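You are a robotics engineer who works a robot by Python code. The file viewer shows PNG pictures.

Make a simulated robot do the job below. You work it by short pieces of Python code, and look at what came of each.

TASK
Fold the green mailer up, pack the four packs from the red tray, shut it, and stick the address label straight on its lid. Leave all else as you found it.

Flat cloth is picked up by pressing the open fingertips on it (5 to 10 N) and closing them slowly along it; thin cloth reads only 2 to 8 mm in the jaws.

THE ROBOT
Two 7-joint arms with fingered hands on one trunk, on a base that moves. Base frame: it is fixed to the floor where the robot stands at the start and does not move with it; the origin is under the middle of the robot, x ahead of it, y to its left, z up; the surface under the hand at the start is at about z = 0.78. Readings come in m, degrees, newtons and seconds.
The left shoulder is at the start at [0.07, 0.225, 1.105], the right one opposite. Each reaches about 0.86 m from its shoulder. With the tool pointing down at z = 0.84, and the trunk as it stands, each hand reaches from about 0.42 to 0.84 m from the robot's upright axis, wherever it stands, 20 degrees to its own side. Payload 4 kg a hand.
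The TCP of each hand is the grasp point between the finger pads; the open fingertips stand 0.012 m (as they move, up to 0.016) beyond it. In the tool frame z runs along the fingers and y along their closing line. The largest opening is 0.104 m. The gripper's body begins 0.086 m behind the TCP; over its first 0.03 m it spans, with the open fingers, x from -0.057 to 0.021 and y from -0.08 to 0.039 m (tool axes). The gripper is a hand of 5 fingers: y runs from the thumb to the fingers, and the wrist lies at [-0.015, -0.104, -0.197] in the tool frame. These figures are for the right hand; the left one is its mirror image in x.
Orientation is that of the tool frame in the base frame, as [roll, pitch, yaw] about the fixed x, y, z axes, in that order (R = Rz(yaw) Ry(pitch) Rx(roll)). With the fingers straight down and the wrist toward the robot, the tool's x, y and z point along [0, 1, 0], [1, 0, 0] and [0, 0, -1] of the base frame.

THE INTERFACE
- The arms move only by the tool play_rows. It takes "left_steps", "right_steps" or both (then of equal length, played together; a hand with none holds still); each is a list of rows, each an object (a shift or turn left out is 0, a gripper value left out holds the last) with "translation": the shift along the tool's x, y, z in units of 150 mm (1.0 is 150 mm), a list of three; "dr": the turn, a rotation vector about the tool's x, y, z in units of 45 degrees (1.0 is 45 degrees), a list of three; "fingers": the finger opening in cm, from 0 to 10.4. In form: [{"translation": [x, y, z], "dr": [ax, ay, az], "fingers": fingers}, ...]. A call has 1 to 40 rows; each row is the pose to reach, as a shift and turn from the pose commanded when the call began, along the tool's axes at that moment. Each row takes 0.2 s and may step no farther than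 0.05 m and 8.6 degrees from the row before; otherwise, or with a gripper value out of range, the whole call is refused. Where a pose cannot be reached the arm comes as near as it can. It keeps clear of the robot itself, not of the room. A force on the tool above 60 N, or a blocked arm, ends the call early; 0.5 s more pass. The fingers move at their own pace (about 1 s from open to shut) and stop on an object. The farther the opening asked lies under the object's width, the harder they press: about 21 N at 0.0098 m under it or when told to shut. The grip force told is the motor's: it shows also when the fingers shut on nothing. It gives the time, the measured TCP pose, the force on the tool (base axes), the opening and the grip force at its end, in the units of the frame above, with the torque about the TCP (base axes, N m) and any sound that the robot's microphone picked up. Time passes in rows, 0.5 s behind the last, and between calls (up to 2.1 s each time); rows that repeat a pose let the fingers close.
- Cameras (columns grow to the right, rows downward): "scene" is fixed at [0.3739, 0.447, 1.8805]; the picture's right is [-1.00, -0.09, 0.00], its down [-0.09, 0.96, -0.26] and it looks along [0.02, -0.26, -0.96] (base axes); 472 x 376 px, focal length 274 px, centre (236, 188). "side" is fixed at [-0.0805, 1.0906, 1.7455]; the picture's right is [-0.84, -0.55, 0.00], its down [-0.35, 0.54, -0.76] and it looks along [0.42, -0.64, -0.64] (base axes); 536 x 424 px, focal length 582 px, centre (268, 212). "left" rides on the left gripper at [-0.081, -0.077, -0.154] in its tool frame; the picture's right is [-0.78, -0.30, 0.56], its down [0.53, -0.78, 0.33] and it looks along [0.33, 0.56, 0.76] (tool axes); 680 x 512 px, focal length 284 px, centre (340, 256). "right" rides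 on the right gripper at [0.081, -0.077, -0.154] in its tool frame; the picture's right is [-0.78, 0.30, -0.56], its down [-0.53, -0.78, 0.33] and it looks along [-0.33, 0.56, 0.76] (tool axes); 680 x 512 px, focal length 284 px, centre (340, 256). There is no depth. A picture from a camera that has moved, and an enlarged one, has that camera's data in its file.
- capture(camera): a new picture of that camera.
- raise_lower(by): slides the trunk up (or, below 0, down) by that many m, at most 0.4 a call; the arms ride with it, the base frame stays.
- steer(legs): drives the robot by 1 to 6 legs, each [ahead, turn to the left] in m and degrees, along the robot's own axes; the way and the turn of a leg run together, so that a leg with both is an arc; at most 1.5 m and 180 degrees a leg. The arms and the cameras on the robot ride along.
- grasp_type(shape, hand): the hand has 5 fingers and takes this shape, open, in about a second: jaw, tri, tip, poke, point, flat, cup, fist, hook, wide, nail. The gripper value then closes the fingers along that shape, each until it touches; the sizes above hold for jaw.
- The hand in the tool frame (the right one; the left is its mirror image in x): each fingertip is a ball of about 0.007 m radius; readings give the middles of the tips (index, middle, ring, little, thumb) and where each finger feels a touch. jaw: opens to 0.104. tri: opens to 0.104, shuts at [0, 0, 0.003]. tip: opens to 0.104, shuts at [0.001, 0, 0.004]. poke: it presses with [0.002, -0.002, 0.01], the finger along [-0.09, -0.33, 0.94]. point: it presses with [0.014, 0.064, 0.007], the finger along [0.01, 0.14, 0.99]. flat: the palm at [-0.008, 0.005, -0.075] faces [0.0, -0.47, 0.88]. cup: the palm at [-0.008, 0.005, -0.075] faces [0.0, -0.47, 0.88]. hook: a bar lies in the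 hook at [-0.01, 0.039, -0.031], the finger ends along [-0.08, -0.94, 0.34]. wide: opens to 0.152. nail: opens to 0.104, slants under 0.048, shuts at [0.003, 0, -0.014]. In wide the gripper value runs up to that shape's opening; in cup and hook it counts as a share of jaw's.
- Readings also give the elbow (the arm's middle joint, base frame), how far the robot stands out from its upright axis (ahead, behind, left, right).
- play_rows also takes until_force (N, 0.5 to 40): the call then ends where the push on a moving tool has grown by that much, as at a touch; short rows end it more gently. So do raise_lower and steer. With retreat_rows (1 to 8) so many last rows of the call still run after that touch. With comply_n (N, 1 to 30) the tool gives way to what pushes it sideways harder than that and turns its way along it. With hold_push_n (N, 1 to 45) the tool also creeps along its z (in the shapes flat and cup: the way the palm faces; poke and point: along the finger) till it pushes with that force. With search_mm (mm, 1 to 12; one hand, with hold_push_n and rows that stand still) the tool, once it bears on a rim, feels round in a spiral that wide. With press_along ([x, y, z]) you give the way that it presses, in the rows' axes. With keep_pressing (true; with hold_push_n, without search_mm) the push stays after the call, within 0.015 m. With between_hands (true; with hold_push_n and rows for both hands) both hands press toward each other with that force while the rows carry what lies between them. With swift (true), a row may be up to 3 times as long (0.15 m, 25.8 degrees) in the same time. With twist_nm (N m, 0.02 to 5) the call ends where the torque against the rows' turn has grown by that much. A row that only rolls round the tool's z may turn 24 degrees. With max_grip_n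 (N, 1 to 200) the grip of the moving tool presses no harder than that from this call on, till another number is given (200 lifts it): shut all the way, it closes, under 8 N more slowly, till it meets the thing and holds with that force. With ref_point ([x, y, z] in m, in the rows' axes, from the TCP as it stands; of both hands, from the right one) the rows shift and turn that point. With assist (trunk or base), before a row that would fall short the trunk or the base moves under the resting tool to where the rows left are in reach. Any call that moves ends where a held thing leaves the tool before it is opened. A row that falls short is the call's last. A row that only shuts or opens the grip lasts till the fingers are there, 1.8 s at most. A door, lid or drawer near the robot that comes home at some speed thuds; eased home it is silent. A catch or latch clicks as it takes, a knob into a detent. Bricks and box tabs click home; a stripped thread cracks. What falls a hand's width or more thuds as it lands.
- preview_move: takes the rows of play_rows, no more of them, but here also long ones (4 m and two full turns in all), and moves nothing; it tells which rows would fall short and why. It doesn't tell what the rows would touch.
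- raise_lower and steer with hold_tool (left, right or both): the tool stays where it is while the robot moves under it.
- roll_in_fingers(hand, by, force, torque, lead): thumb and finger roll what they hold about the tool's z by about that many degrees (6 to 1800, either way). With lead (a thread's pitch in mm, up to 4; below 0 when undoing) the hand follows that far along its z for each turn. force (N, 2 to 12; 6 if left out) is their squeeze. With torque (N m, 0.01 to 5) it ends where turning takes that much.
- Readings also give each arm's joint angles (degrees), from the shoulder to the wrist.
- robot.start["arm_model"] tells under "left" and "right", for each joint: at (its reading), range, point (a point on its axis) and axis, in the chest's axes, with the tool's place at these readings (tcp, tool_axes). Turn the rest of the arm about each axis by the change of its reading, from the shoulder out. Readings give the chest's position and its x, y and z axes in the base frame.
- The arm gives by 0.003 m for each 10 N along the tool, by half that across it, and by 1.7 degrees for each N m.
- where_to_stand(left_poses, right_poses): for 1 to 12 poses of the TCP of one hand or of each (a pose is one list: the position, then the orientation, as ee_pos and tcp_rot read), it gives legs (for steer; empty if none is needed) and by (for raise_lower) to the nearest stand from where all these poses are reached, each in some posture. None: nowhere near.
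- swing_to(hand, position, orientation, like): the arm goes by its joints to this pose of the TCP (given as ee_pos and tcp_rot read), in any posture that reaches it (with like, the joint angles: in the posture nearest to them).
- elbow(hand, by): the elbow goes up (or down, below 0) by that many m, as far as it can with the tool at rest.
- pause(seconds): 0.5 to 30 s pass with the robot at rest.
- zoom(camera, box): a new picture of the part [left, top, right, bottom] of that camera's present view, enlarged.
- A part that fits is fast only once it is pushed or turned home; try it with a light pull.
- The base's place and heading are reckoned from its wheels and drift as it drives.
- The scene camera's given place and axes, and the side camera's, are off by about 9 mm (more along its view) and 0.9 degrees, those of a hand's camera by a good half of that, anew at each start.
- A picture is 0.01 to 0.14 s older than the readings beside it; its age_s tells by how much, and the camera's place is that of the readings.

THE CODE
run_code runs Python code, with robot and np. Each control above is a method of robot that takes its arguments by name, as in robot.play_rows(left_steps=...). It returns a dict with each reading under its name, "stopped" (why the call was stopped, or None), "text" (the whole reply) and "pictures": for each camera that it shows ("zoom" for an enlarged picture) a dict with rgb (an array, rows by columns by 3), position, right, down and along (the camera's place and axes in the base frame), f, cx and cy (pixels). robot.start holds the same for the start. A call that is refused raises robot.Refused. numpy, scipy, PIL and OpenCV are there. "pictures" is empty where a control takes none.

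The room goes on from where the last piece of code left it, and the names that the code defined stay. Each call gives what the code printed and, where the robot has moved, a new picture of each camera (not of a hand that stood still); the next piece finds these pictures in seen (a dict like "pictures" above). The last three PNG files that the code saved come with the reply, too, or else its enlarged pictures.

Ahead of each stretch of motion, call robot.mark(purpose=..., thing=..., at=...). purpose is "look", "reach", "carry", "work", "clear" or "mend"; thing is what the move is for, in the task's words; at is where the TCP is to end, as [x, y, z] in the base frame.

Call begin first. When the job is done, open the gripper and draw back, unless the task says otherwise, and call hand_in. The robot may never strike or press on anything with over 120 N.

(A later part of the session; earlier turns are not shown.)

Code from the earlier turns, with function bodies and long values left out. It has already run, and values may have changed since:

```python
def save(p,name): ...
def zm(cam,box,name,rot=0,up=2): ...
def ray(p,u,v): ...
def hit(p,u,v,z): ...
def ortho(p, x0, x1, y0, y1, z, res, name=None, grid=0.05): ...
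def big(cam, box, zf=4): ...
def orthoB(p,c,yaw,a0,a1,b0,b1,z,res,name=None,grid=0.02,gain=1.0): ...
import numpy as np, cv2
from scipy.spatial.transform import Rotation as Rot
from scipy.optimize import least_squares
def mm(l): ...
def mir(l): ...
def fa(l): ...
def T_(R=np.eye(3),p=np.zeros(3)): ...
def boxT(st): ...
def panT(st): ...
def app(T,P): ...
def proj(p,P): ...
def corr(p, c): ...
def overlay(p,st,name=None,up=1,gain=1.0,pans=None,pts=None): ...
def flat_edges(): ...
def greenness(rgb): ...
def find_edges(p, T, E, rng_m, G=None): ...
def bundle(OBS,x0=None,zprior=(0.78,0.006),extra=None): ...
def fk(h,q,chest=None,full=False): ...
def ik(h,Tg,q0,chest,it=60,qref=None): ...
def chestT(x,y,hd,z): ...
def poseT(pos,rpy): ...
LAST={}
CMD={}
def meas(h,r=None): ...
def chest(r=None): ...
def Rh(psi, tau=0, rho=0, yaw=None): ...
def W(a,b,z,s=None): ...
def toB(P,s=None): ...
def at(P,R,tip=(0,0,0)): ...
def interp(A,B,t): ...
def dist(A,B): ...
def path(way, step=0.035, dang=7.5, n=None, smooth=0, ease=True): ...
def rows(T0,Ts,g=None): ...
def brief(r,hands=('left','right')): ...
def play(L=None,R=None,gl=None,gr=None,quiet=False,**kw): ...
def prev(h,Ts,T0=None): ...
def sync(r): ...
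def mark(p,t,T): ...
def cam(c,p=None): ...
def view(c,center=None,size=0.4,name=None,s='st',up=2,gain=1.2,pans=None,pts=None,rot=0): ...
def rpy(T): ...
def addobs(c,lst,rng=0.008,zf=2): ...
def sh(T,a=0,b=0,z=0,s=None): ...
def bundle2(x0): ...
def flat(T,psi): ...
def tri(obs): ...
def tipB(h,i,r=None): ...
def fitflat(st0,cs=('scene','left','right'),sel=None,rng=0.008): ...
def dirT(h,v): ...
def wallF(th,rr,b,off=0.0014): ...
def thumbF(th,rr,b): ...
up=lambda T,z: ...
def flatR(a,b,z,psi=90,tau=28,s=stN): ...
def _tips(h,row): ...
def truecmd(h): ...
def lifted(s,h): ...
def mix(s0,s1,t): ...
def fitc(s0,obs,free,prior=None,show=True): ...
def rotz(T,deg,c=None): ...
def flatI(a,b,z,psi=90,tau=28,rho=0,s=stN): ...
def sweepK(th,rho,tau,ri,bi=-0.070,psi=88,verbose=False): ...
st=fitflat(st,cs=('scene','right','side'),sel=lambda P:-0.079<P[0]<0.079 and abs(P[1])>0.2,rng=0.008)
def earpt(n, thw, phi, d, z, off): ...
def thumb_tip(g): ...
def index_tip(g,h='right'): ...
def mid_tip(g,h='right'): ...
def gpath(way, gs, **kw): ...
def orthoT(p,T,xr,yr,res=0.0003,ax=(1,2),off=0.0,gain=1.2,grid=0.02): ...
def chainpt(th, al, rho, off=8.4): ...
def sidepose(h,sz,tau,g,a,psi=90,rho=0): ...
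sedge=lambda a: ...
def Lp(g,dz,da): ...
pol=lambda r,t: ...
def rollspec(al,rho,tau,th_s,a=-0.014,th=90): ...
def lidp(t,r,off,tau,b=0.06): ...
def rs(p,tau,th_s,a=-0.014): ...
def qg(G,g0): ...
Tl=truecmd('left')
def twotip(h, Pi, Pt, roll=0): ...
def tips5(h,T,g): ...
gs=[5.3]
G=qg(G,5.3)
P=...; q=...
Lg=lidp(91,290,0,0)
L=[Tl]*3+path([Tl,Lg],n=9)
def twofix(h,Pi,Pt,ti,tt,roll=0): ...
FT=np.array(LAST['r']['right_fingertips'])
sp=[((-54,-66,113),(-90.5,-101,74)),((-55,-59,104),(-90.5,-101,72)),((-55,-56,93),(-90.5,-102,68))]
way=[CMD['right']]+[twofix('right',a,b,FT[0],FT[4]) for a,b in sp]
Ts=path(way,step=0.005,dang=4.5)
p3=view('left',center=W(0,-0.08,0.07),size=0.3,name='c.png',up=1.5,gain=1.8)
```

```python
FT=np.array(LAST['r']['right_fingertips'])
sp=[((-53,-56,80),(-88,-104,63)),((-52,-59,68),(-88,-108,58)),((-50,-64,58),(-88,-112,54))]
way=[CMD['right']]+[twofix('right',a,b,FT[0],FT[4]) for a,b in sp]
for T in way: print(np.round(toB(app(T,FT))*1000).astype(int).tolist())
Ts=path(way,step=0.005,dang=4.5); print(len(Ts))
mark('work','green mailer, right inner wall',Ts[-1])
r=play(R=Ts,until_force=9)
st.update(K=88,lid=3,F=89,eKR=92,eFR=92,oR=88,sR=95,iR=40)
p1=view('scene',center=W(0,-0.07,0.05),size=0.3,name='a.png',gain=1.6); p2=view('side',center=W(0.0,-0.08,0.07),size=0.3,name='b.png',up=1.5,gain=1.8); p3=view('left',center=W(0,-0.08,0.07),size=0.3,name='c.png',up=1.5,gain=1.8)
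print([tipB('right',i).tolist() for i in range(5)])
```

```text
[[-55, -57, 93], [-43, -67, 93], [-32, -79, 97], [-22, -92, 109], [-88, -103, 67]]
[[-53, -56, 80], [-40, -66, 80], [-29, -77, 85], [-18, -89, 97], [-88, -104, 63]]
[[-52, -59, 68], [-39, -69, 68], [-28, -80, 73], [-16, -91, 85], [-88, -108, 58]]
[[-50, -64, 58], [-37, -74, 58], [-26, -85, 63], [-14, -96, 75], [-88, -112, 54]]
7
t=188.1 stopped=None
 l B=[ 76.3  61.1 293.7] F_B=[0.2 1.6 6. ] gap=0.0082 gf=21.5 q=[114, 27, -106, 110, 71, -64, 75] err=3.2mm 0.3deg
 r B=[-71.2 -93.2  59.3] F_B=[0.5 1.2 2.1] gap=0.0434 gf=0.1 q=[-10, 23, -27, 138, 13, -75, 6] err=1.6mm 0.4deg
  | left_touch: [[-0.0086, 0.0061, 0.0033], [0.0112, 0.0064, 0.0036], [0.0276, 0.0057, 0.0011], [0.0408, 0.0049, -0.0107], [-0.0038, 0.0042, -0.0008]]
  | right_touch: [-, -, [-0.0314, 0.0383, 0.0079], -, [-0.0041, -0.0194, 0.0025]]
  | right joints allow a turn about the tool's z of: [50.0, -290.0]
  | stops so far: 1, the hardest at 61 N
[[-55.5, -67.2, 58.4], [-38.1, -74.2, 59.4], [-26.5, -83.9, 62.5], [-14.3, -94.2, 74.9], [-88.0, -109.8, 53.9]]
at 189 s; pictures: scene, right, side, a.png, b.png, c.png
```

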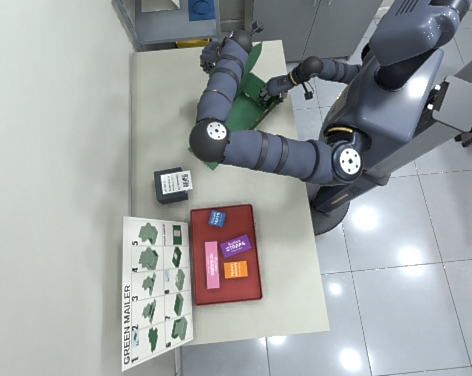

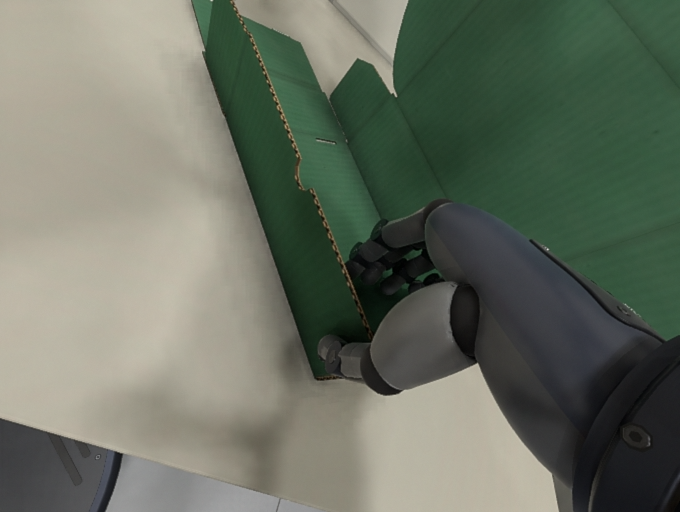

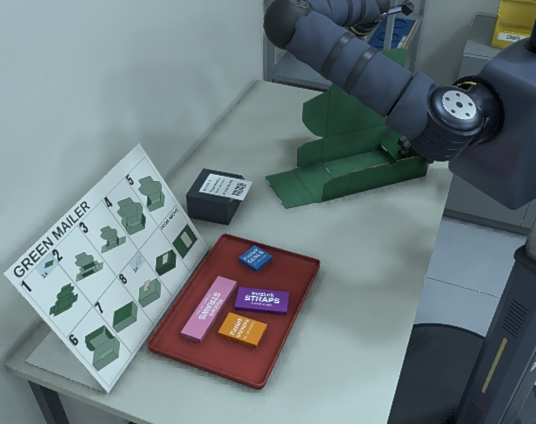

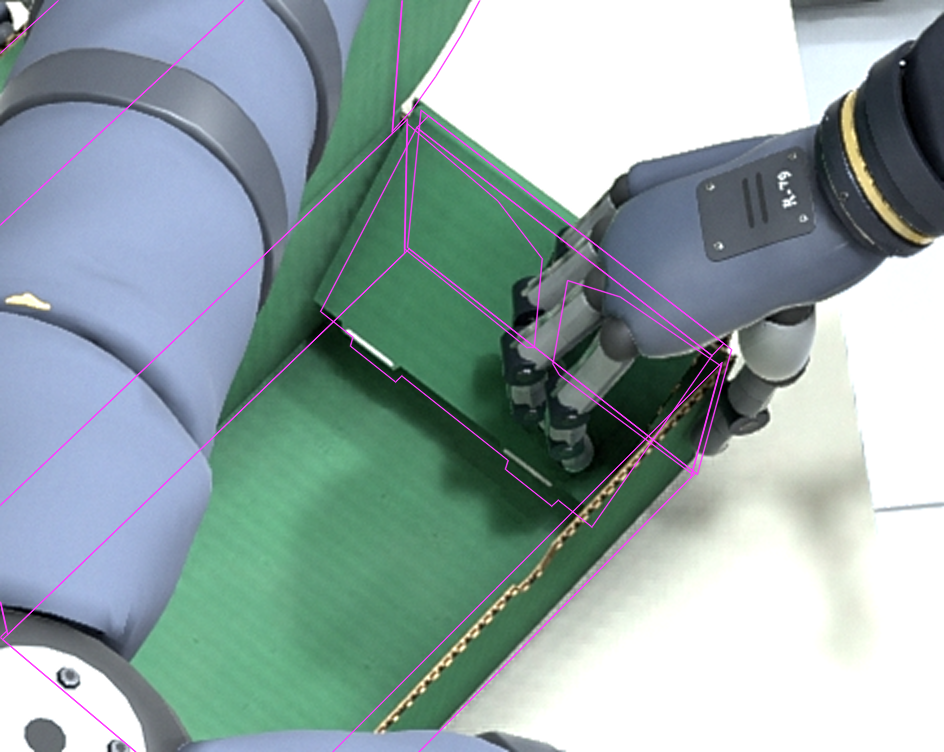

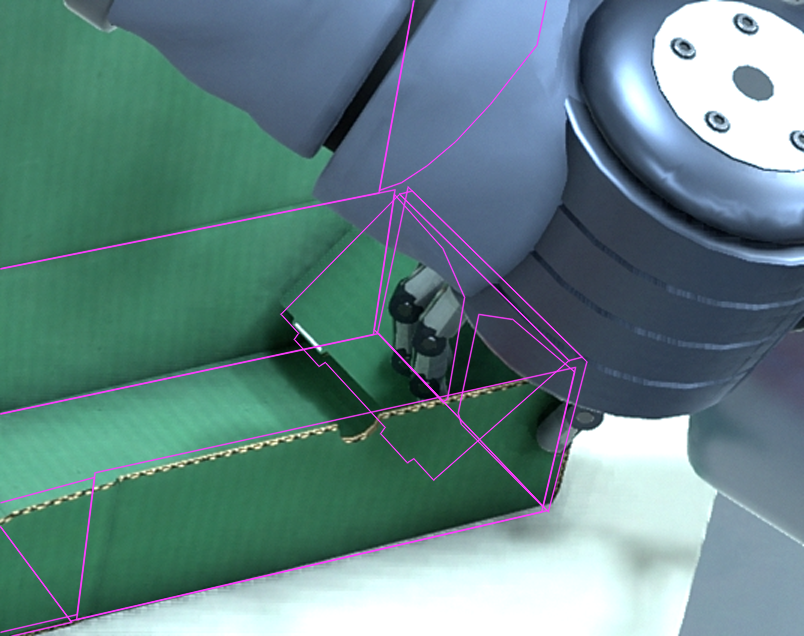

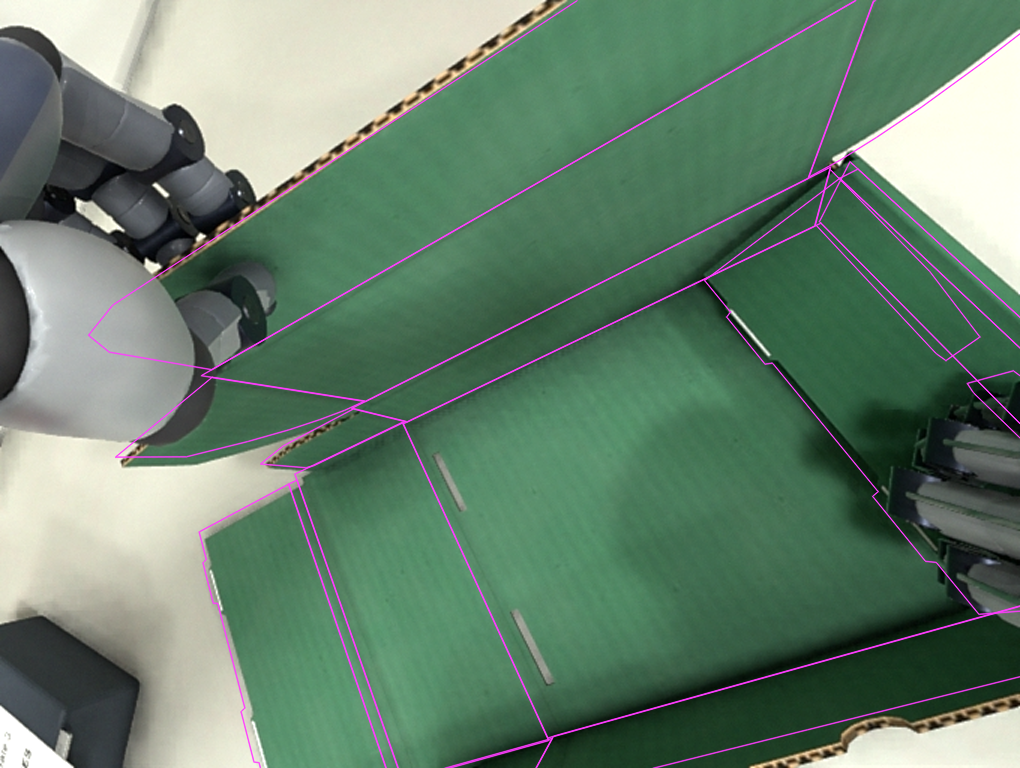

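```python
sp=[((-48,-64,57),(-93,-126,56)),((-43,-68,56),(-80,-140,56)),((-31,-75,55),(-45,-139,54)),((-21,-82,50),(-15,-135.5,50)),((-20,-94,41),(-14,-134,42))]
way=[CMD['right']]; gs=[5.2]
for a,b in sp:
    T,g,o=twotip('right',a,b); way.append(T); gs.append(g); print(o,round(g,1),tips5('right',T,g))
Ts,G=gpath(way,gs,step=0.005,dang=4.5); G[0]=G[1]=6.2; G[2]=6.2; G=qg(G,6.2); G[-1]=gs[-1]; print(len(Ts),np.round(G,1))
mark('work','green mailer, right inner wall',Ts[-1])
r=play(R=Ts,gr=G,until_force=12)
st.update(K=88,lid=3,F=84,eKR=90,eFR=90,oR=89,sR=95,iR=65)
p1=view('scene',center=W(0,-0.07,0.05),size=0.3,name='a.png',gain=1.6); p2=view('side',center=W(0.0,-0.08,0.07),size=0.3,name='b.png',up=1.5,gain=1.8); p3=view('left',center=W(0,-0.08,0.07),size=0.3,name='c.png',up=1.5,gain=1.8)
print([tipB('right',i).tolist() for i in range(5)])
```

```text
[50.  2.] 6.1 [[-48, -64, 57], [-35, -75, 57], [-22, -85, 61], [-10, -95, 74], [-93, -126, 55]]
[59.  1.] 6.6 [[-43, -68, 56], [-29, -76, 56], [-14, -84, 60], [-1, -92, 73], [-80, -140, 55]]
[72.  3.] 5.0 [[-31, -75, 55], [-15, -80, 55], [1, -84, 59], [16, -89, 72], [-45, -139, 53]]
[90.  2.] 3.8 [[-21, -82, 50], [-4, -82, 50], [12, -81, 54], [28, -81, 67], [-15, -135, 49]]
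[90.  1.] 2.5 [[-20, -94, 41], [-3, -94, 41], [13, -93, 45], [29, -92, 58], [-14, -134, 41]]
16 [6.2 6.2 6.2 6.5 6.5 5.9 5.9 5.3 5.3 4.8 4.8 4.2 4.2 3.5 2.8 2.5]
t=192.8 stopped=None
 l B=[ 73.5  60.3 293.1] F_B=[-0.6  3.3  3.9] gap=0.0087 gf=21.1 q=[114, 27, -106, 110, 71, -64, 75] err=2.0mm 0.5deg
 r B=[ -14.7 -111.3   48.6] F_B=[-2.3  0.8  9.5] gap=0.0301 gf=5.2 q=[12, 36, -26, 118, 62, -76, -35] err=4.7mm 0.7deg
  | left_touch: [[-0.0067, 0.0093, 0.0047], [0.0093, 0.0036, 0.0029], -, -, [-0.0019, 0.0039, -0.0005]]
  | right_touch: [[0.0097, 0.0203, 0.0028], -, [-0.0325, 0.0202, 0.0076], -, [0.0008, -0.0178, 0.0017]]
  | right joints allow a turn about the tool's z of: [120.0, -190.0]
  | stops so far: 1, the hardest at 61 N
[[-19.0, -89.9, 45.4], [-4.0, -89.1, 46.6], [13.6, -90.4, 48.7], [27.2, -90.8, 61.1], [-22.1, -130.2, 46.5]]
at 193 s; pictures: scene, right, side, a.png, b.png, c.png
```

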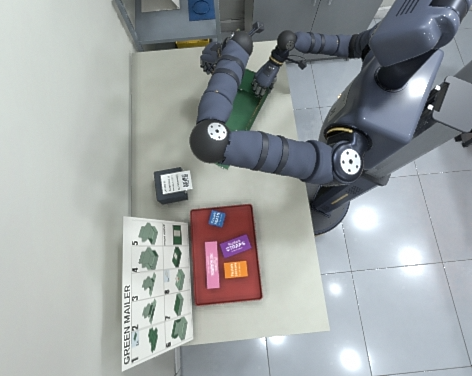

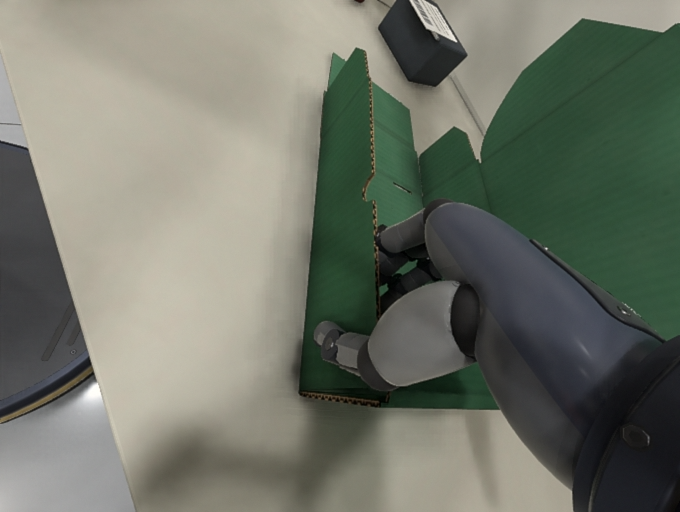

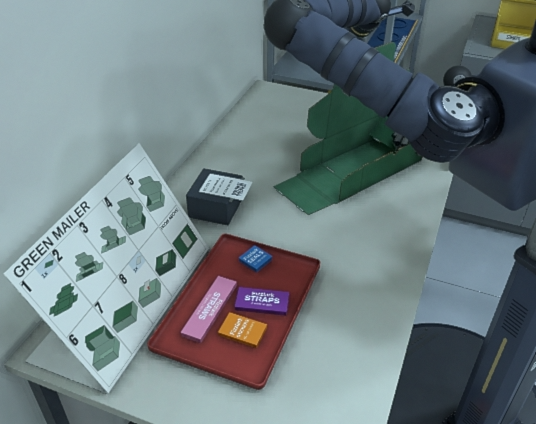

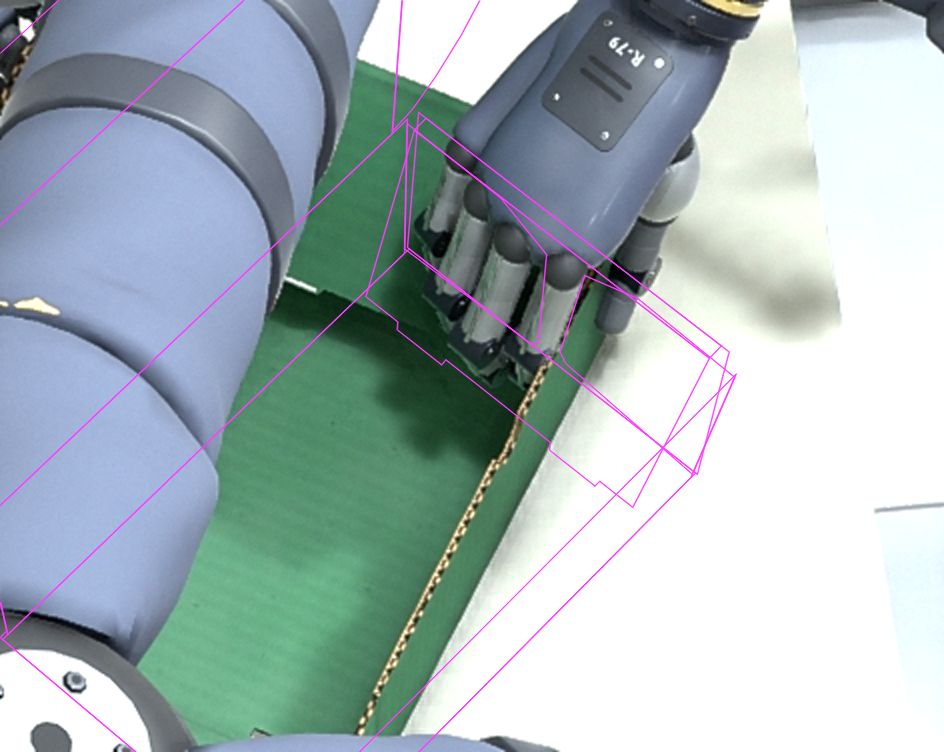

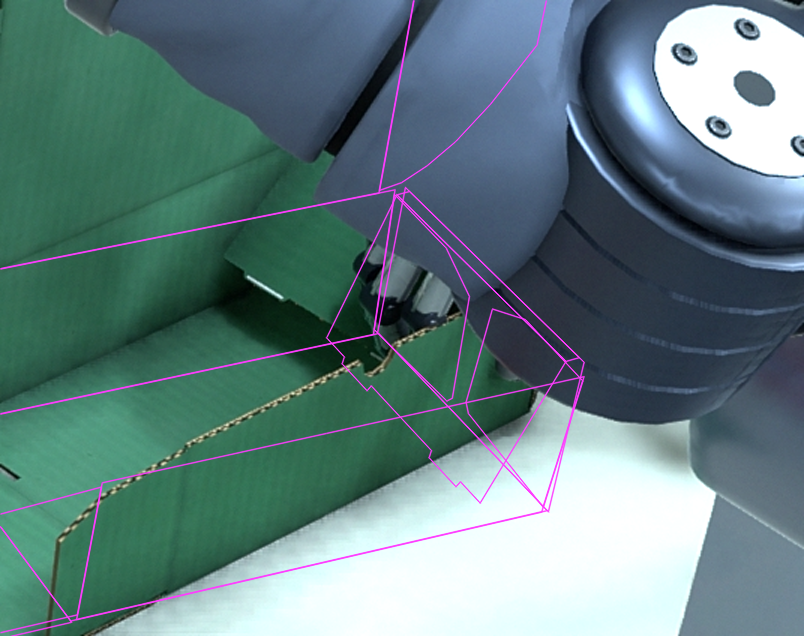

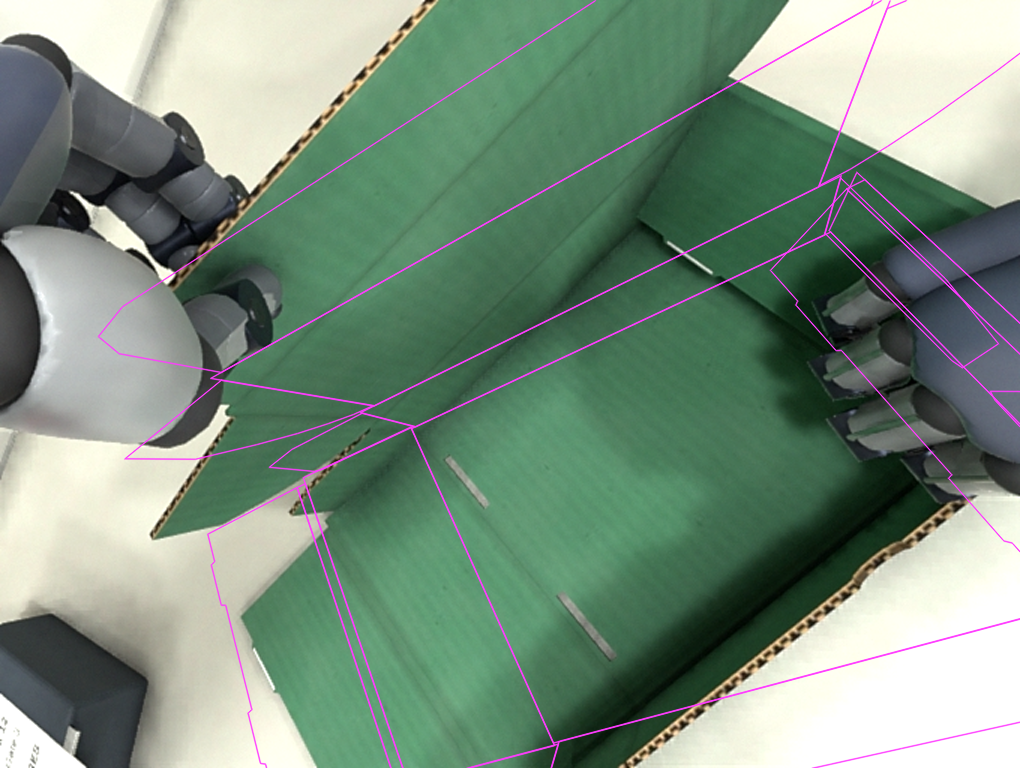

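```python
p4=cam('right'); p4['up']=1; p5=cam('left'); p5['up']=1
obs=[(p3,638,218,'iR',(74,-298)),(p3,728,78,'oR',(81,-210)),(p3,243,617,'iL',(74,298)),(p3,327,524,'oL',(81,210)),(p3,152,538,'dL',(285,188)),
(p2,225,258,'iR',(74,-298)),(p2,60,541,'eFL',(-145,197)),(p2,185,447,'F',(-163.5,11)),
(p4,300,394,'base',(-81,-125,0)),(p4,334,53,'iL',(-74,298)),(p4,582,20,'dL',(285,188)),(p4,380,406,'oR',(-81,-210,0))]
obs=[o for o in obs if o[3] not in('F','eFL')]
s2=fitc(dict(st,yaw=-18,x=0.44,y=-0.18,oR=85,sR=95,iR=42),obs,['x','y','yaw','oR','iR','K','lid'],prior={'x':0.05,'y':0.05,'yaw':10,'K':3,'lid':3})
st.update(s2); st['F']=88
overlay(p4,st,'a.png',up=1.5,gain=1.6); overlay(p3,st,'b.png',up=1.5,gain=1.8); view('side',center=W(0,0,0.05),size=0.5,name='c.png',gain=1.6)
print([tipB('right',i).tolist() for i in range(5)]); brief(LAST['r'])
```

```text
{'x': (0.4208, 0.001), 'y': (-0.2174, 0.0009), 'yaw': (-20.2, 0.2), 'oR': (87.3, 0.9), 'iR': (35.9, 1.9), 'K': (90.7, 1.7), 'lid': (3.6, 2.9)} res mm [0.3 2.6 0.9 1.9 1.1 1.2 5.4 3.7 2.2 2.4]
[[-70.6, -53.1, 45.4], [-55.9, -56.6, 46.6], [-39.5, -62.9, 48.7], [-26.6, -67.1, 61.1], [-85.1, -90.8, 46.5]]
t=192.8 stopped=None
 l B=[ 61.   64.4 293.1] F_B=[0.4 3.3 3.9] gap=0.0087 gf=21.1 q=[114, 27, -106, 110, 71, -64, 75] err=2.0mm 0.5deg
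 r B=[-72.5 -74.8  48.6] F_B=[-2.   1.4  9.5] gap=0.0301 gf=5.2 q=[12, 36, -26, 118, 62, -76, -35] err=4.7mm 0.7deg
  | left_touch: [[-0.0067, 0.0093, 0.0047], [0.0093, 0.0036, 0.0029], -, -, [-0.0019, 0.0039, -0.0005]]
  | right_touch: [[0.0097, 0.0203, 0.0028], -, [-0.0325, 0.0202, 0.0076], -, [0.0008, -0.0178, 0.0017]]
  | right joints allow a turn about the tool's z of: [120.0, -190.0]
  | stops so far: 1, the hardest at 61 N
at 193 s; pictures: a.png, b.png, c.png
```

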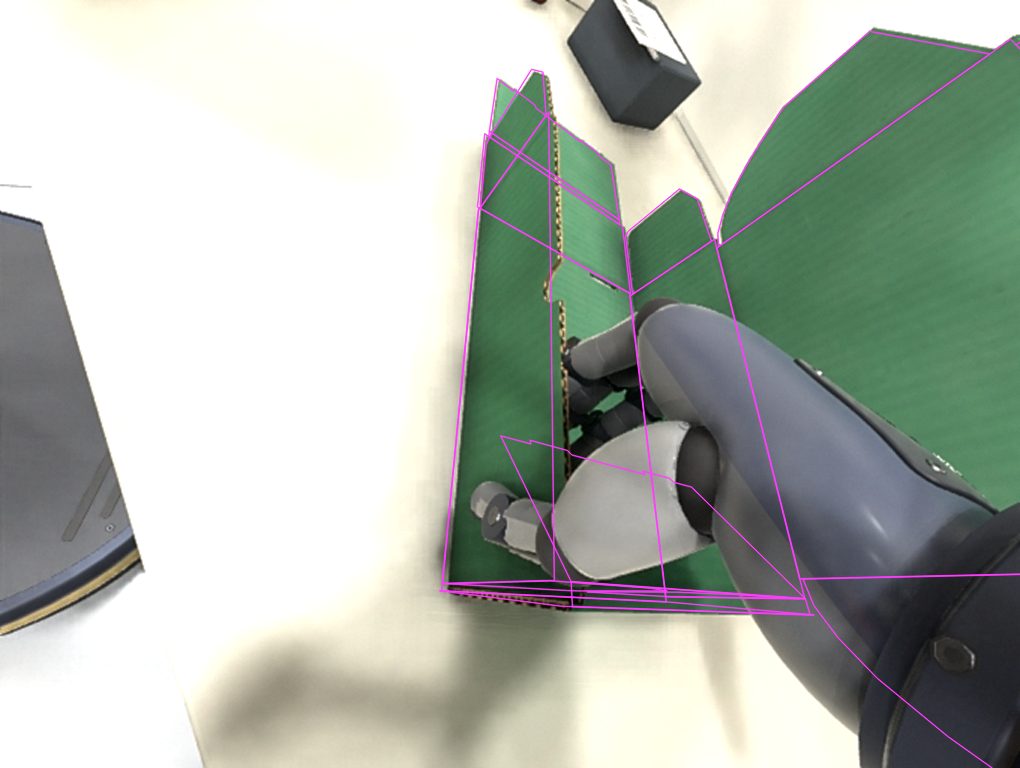

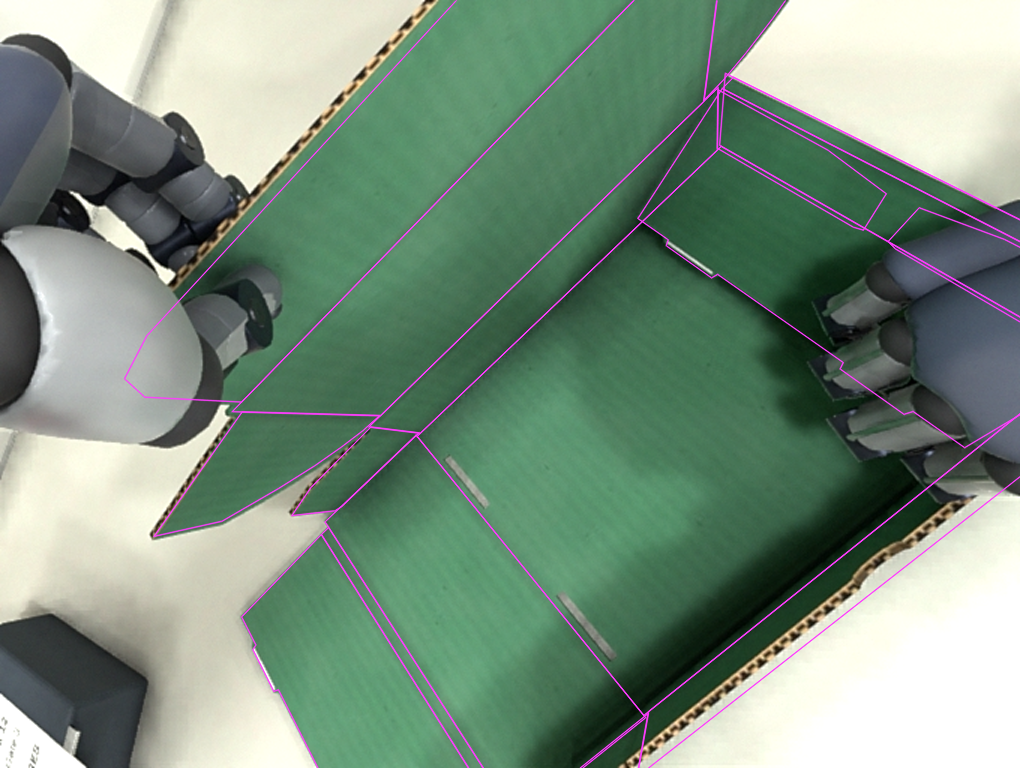

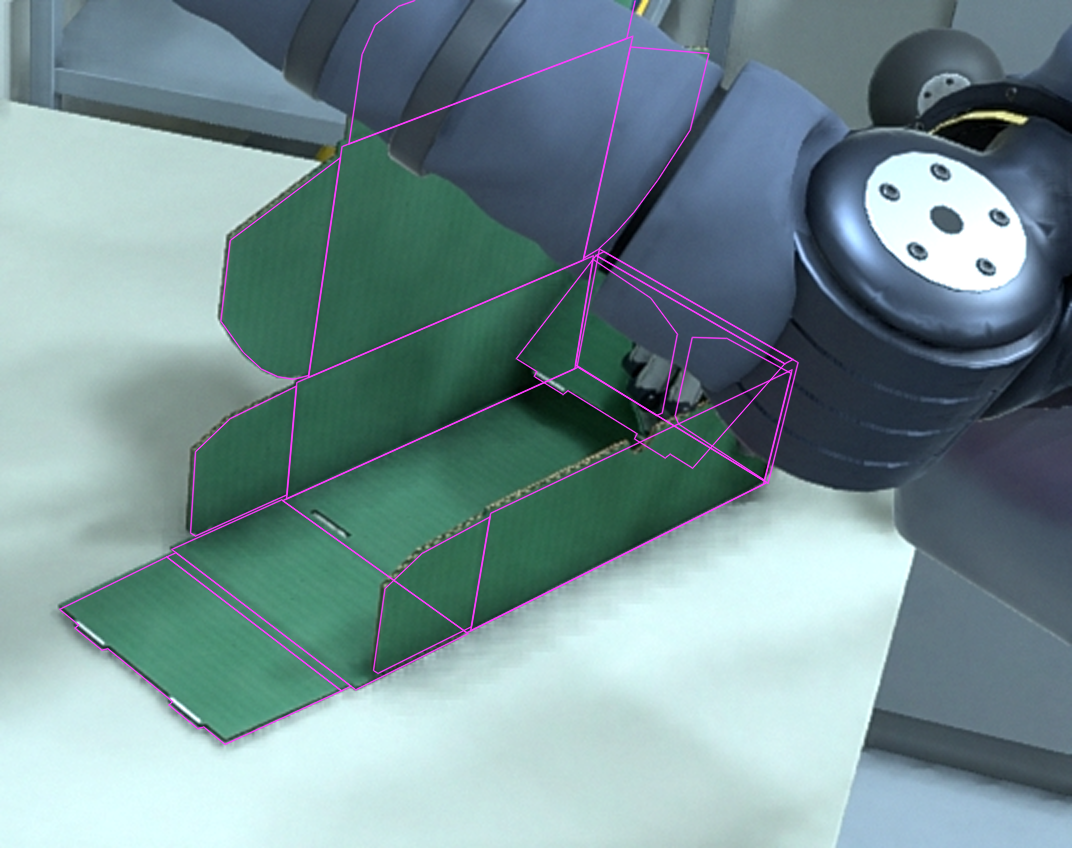

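```python
def onwall(h,psi,tau,g,thab,al=128,h3=(121.1,85.4),off=7.5):
    sg=-1 if h=='right' else 1
    T=at(W(thab[0]/1000,thab[1]/1000,0.05),Rh(psi,tau),thumb_tip(g/100))
    gg=g/100; m=-sg
    P=toB(app(T,np.array([[6.3*m,gg*500+7,3.8],[-10.7*m,gg*500+7.4,4.2],[-27*m,gg*500+8,-0.4],[-42.6*m,gg*500+9,-13]])/1000))*1000
    n=np.array([np.cos(np.radians(al)),np.sin(np.radians(al))]); D=np.c_[sg*P[:,1],P[:,2]]-h3
    d=D@n; dz=(off-d.min())/n[1]; T=up(T,dz/1000); D[:,1]+=dz
    print(' psi',psi,'g',g,'touch',d.argmin(),'rho',np.round(D@[-n[1],n[0]]),tips5(h,T,g))
    return T
print(np.array(LAST['r']['right_fingertips']),toB(CMD['right'][:3,3]))
sp=[(64,0,3.8,(-94,-103)),(62,0,5.6,(-101,-123)),(66,0,6.6,(-92,-143)),(78,0,6.0,(-55,-144)),(90,0,4.9,(-18,-139))]
way=[CMD['right']]+[onwall('right',*s) for s in sp]; gs=[3.0]+[s[2] for s in sp]
Ts,G=gpath(way,gs,step=0.008,dang=4.5); G=qg(G,2.5); G[-1]=gs[-1]; print(len(Ts),np.round(G,1))
for T,g in zip(Ts,G): t=tips5('right',T,g); print(t[0],t[2],t[4])
```

```text
[[ 0.0045  0.0212  0.0039]
 [-0.0105  0.0222  0.0027]
 [-0.0281  0.0211  0.0006]
 [-0.0417  0.0212 -0.0118]
 [ 0.0073 -0.0191  0.0015]] [-0.0726 -0.0772  0.0445]
 psi 64 g 3.8 touch 2 rho [77. 72. 64. 51.] [[-76, -53, 48], [-61, -60, 48], [-46, -66, 52], [-32, -72, 65], [-94, -103, 49]]
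 psi 62 g 5.6 touch 2 rho [71. 65. 56. 43.] [[-73, -57, 52], [-58, -65, 52], [-43, -72, 57], [-29, -79, 69], [-101, -123, 53]]
 psi 66 g 6.6 touch 2 rho [60. 55. 47. 35.] [[-65, -66, 58], [-49, -73, 57], [-34, -79, 62], [-19, -85, 75], [-92, -143, 59]]
 psi 78 g 6.0 touch 1 rho [58. 56. 51. 41.] [[-46, -69, 57], [-29, -72, 57], [-13, -75, 62], [3, -78, 74], [-55, -144, 58]]
 psi 90 g 4.9 touch 1 rho [53. 53. 51. 44.] [[-24, -75, 59], [-7, -75, 59], [9, -74, 63], [25, -73, 76], [-18, -139, 60]]
15 [3.2 3.5 4.1 5.1 5.8 6.2 6.6 6.6 6.6 6.1 6.1 5.6 5.6 5.1 4.9]
[-73, -54, 43] [-42, -64, 47] [-83, -100, 43]
[-75, -53, 46] [-44, -65, 50] [-89, -102, 46]
[-76, -53, 49] [-46, -67, 53] [-95, -106, 49]
[-74, -56, 51] [-44, -70, 55] [-99, -117, 52]
[-71, -59, 54] [-41, -74, 58] [-99, -127, 54]
[-68, -63, 56] [-37, -77, 60] [-95, -136, 57]
[-64, -67, 58] [-33, -79, 62] [-91, -143, 59]
[-59, -66, 58] [-27, -77, 62] [-81, -144, 59]
[-54, -66, 58] [-21, -75, 62] [-72, -145, 58]
[-49, -69, 57] [-16, -76, 62] [-61, -144, 58]
[-44, -69, 57] [-11, -74, 62] [-52, -145, 58]
[-38, -71, 58] [-5, -75, 62] [-42, -142, 59]
[-33, -71, 58] [0, -73, 63] [-33, -143, 59]
[-27, -74, 59] [6, -74, 63] [-23, -140, 60]
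[-24, -75, 59] [9, -74, 63] [-18, -139, 60]
at 193 s; pictures: none, as the robot has not moved
```

```python
G[0]=3.7;G[1]=3.7;G[2]=4.2
mark('mend','green mailer, right side wall',Ts[-1])
r=play(R=Ts,gr=G)
st.update(F=83)
p1=view('scene',center=W(0,-0.07,0.05),size=0.3,name='a.png',gain=1.6); p4=cam('right'); overlay(p4,st,'b.png',up=1.5,gain=1.6); p3=view('left',center=W(0,-0.08,0.07),size=0.3,name='c.png',up=1.5,gain=1.8)
print([tipB('right',i).tolist() for i in range(5)])
```

```text
t=196.3 stopped=None
 l B=[ 63.1  62.1 293. ] F_B=[1.4 2.4 3.9] gap=0.0078 gf=21.3 q=[114, 27, -106, 110, 71, -64, 75] err=2.7mm 0.4deg
 r B=[ -17.9 -106.    63.4] F_B=[-1.6  0.7  0.3] gap=0.0482 gf=2.2 q=[27, 35, -30, 101, 75, -86, -56] err=0.8mm 0.2deg
  | left_touch: [[-0.0062, 0.0097, 0.0035], [0.009, 0.005, 0.0044], -, -, [-0.001, 0.0048, -0.0002]]
  | right_touch: [[0.0054, 0.0276, 0.0079], -, -, -, [-0.0004, -0.0219, 0.002]]
  | right joints allow a turn about the tool's z of: [150.0, -150.0]
  | stops so far: 1, the hardest at 61 N
[[-24.2, -75.5, 59.6], [-6.5, -71.2, 60.2], [9.3, -76.5, 63.5], [25.4, -75.2, 75.9], [-18.7, -134.7, 60.3]]
at 196 s; pictures: scene, right, side, a.png, b.png, c.png
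```

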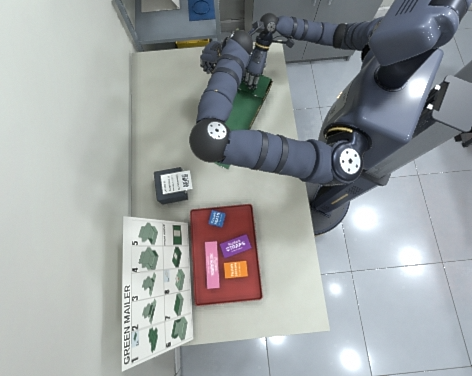

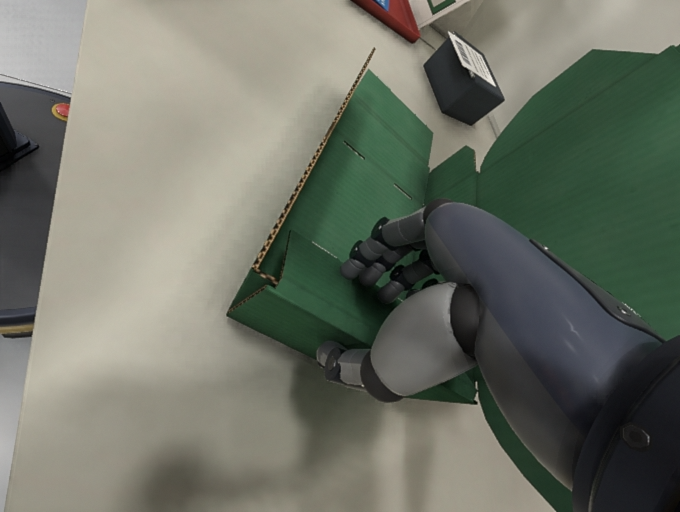

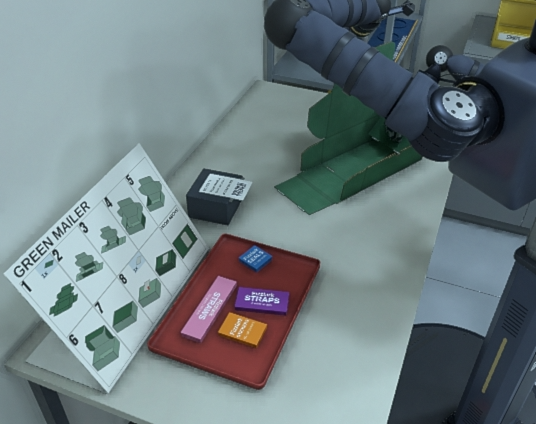

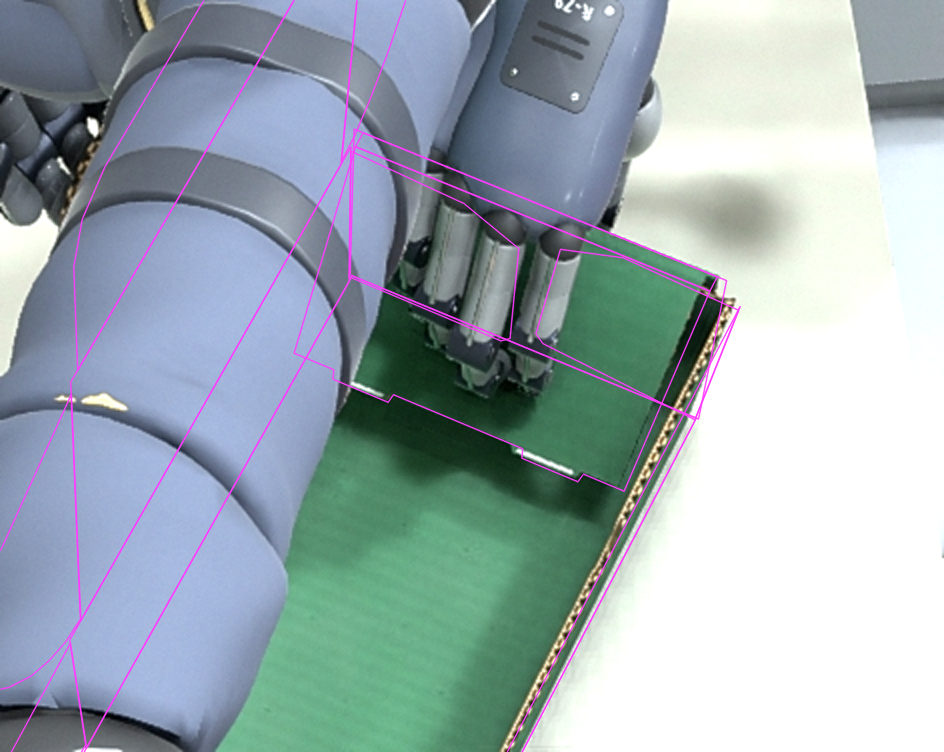

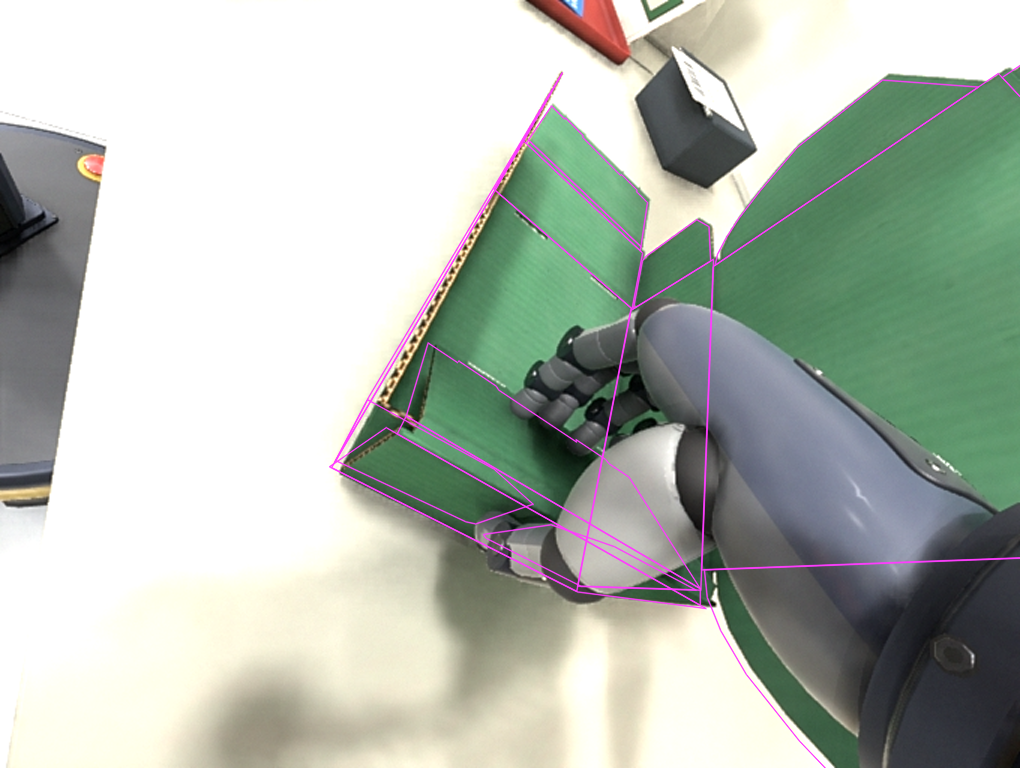

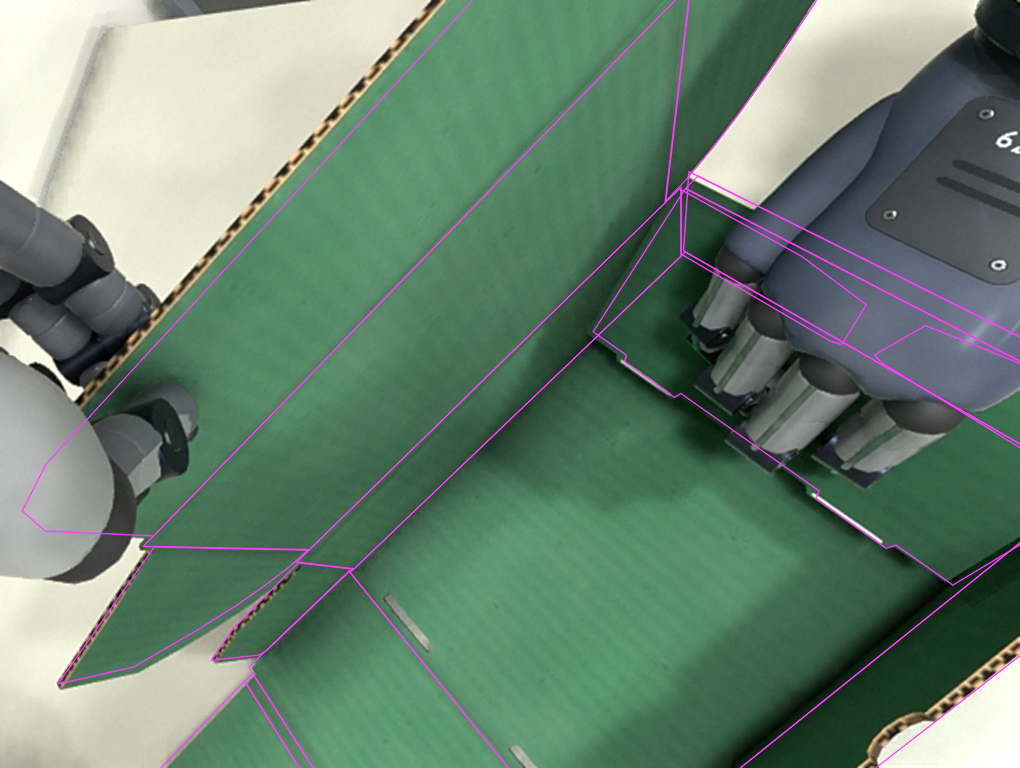

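```python
sft=W(0.0015,0.0005,0); st['x'],st['y']=sft[0],sft[1]
def sq(s,z,a=-0.018): return at(W(a,-s/1000,z/1000),Rh(90))
way=[CMD['right'],sq(109.5,53),sq(114.5,45),sq(119.5,39),sq(121,36)]; gs=[4.9,3.4,2.3,1.2,0.5]
Ts,G=gpath(way,gs,step=0.004,dang=4.5); G=qg(G,4.9); Ts+=[Ts[-1]]*2; G+=[0,0]; print(len(Ts),np.round(G,1))
mark('work','green mailer, right inner wall',Ts[-1])
r=play(R=Ts,gr=G)
st.update(F=84,oR=90,sR=90,iR=90)
p1=view('scene',center=W(0,-0.1,0.04),size=0.22,name='a.png',gain=1.8); p2=view('side',center=W(0.0,-0.1,0.04),size=0.22,name='b.png',up=1.5,gain=2,s=None); p3=view('left',center=W(0,-0.11,0.03),size=0.2,name='c.png',up=1.5,gain=2.2,s=None)
print([tipB('right',i).tolist() for i in range(5)])
```

```text
11 [4.9 4.  3.5 3.  2.6 2.1 1.6 0.9 0.5 0.  0. ]
t=199.1 stopped=None
 l B=[ 60.8  63.9 293.2] F_B=[0.8 1.9 3.6] gap=0.0077 gf=20.9 q=[114, 27, -106, 110, 71, -64, 75] err=2.0mm 0.4deg
 r B=[ -17.9 -120.    40. ] F_B=[-1.3 -1.2 10.1] gap=0.0239 gf=21.1 q=[25, 36, -30, 98, 75, -83, -60] err=4.1mm 0.5deg
  | left_mean force: [0.19, -1.06, 3.2]
  | left_touch: [[-0.0091, 0.0083, 0.0047], [0.009, 0.004, 0.0037], -, -, [-0.0014, 0.0039, -0.0011]]
  | right_mean force: [-0.73, 0.35, 10.69]
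  | right_touch: [[0.0063, 0.0144, 0.0042], [-0.0107, 0.0145, 0.0038], [-0.0278, 0.0124, 0.0015], -, [0.0001, -0.0074, 0.0009]]
  | right joints allow a turn about the tool's z of: [160.0, -150.0]
  | stops so far: 1, the hardest at 61 N
[[-23.1, -101.2, 37.5], [-7.3, -101.1, 38.2], [10.1, -100.9, 41.0], [23.6, -101.0, 52.9], [-17.8, -132.0, 38.8]]
at 199 s; pictures: scene, right, side, a.png, b.png, c.png
```

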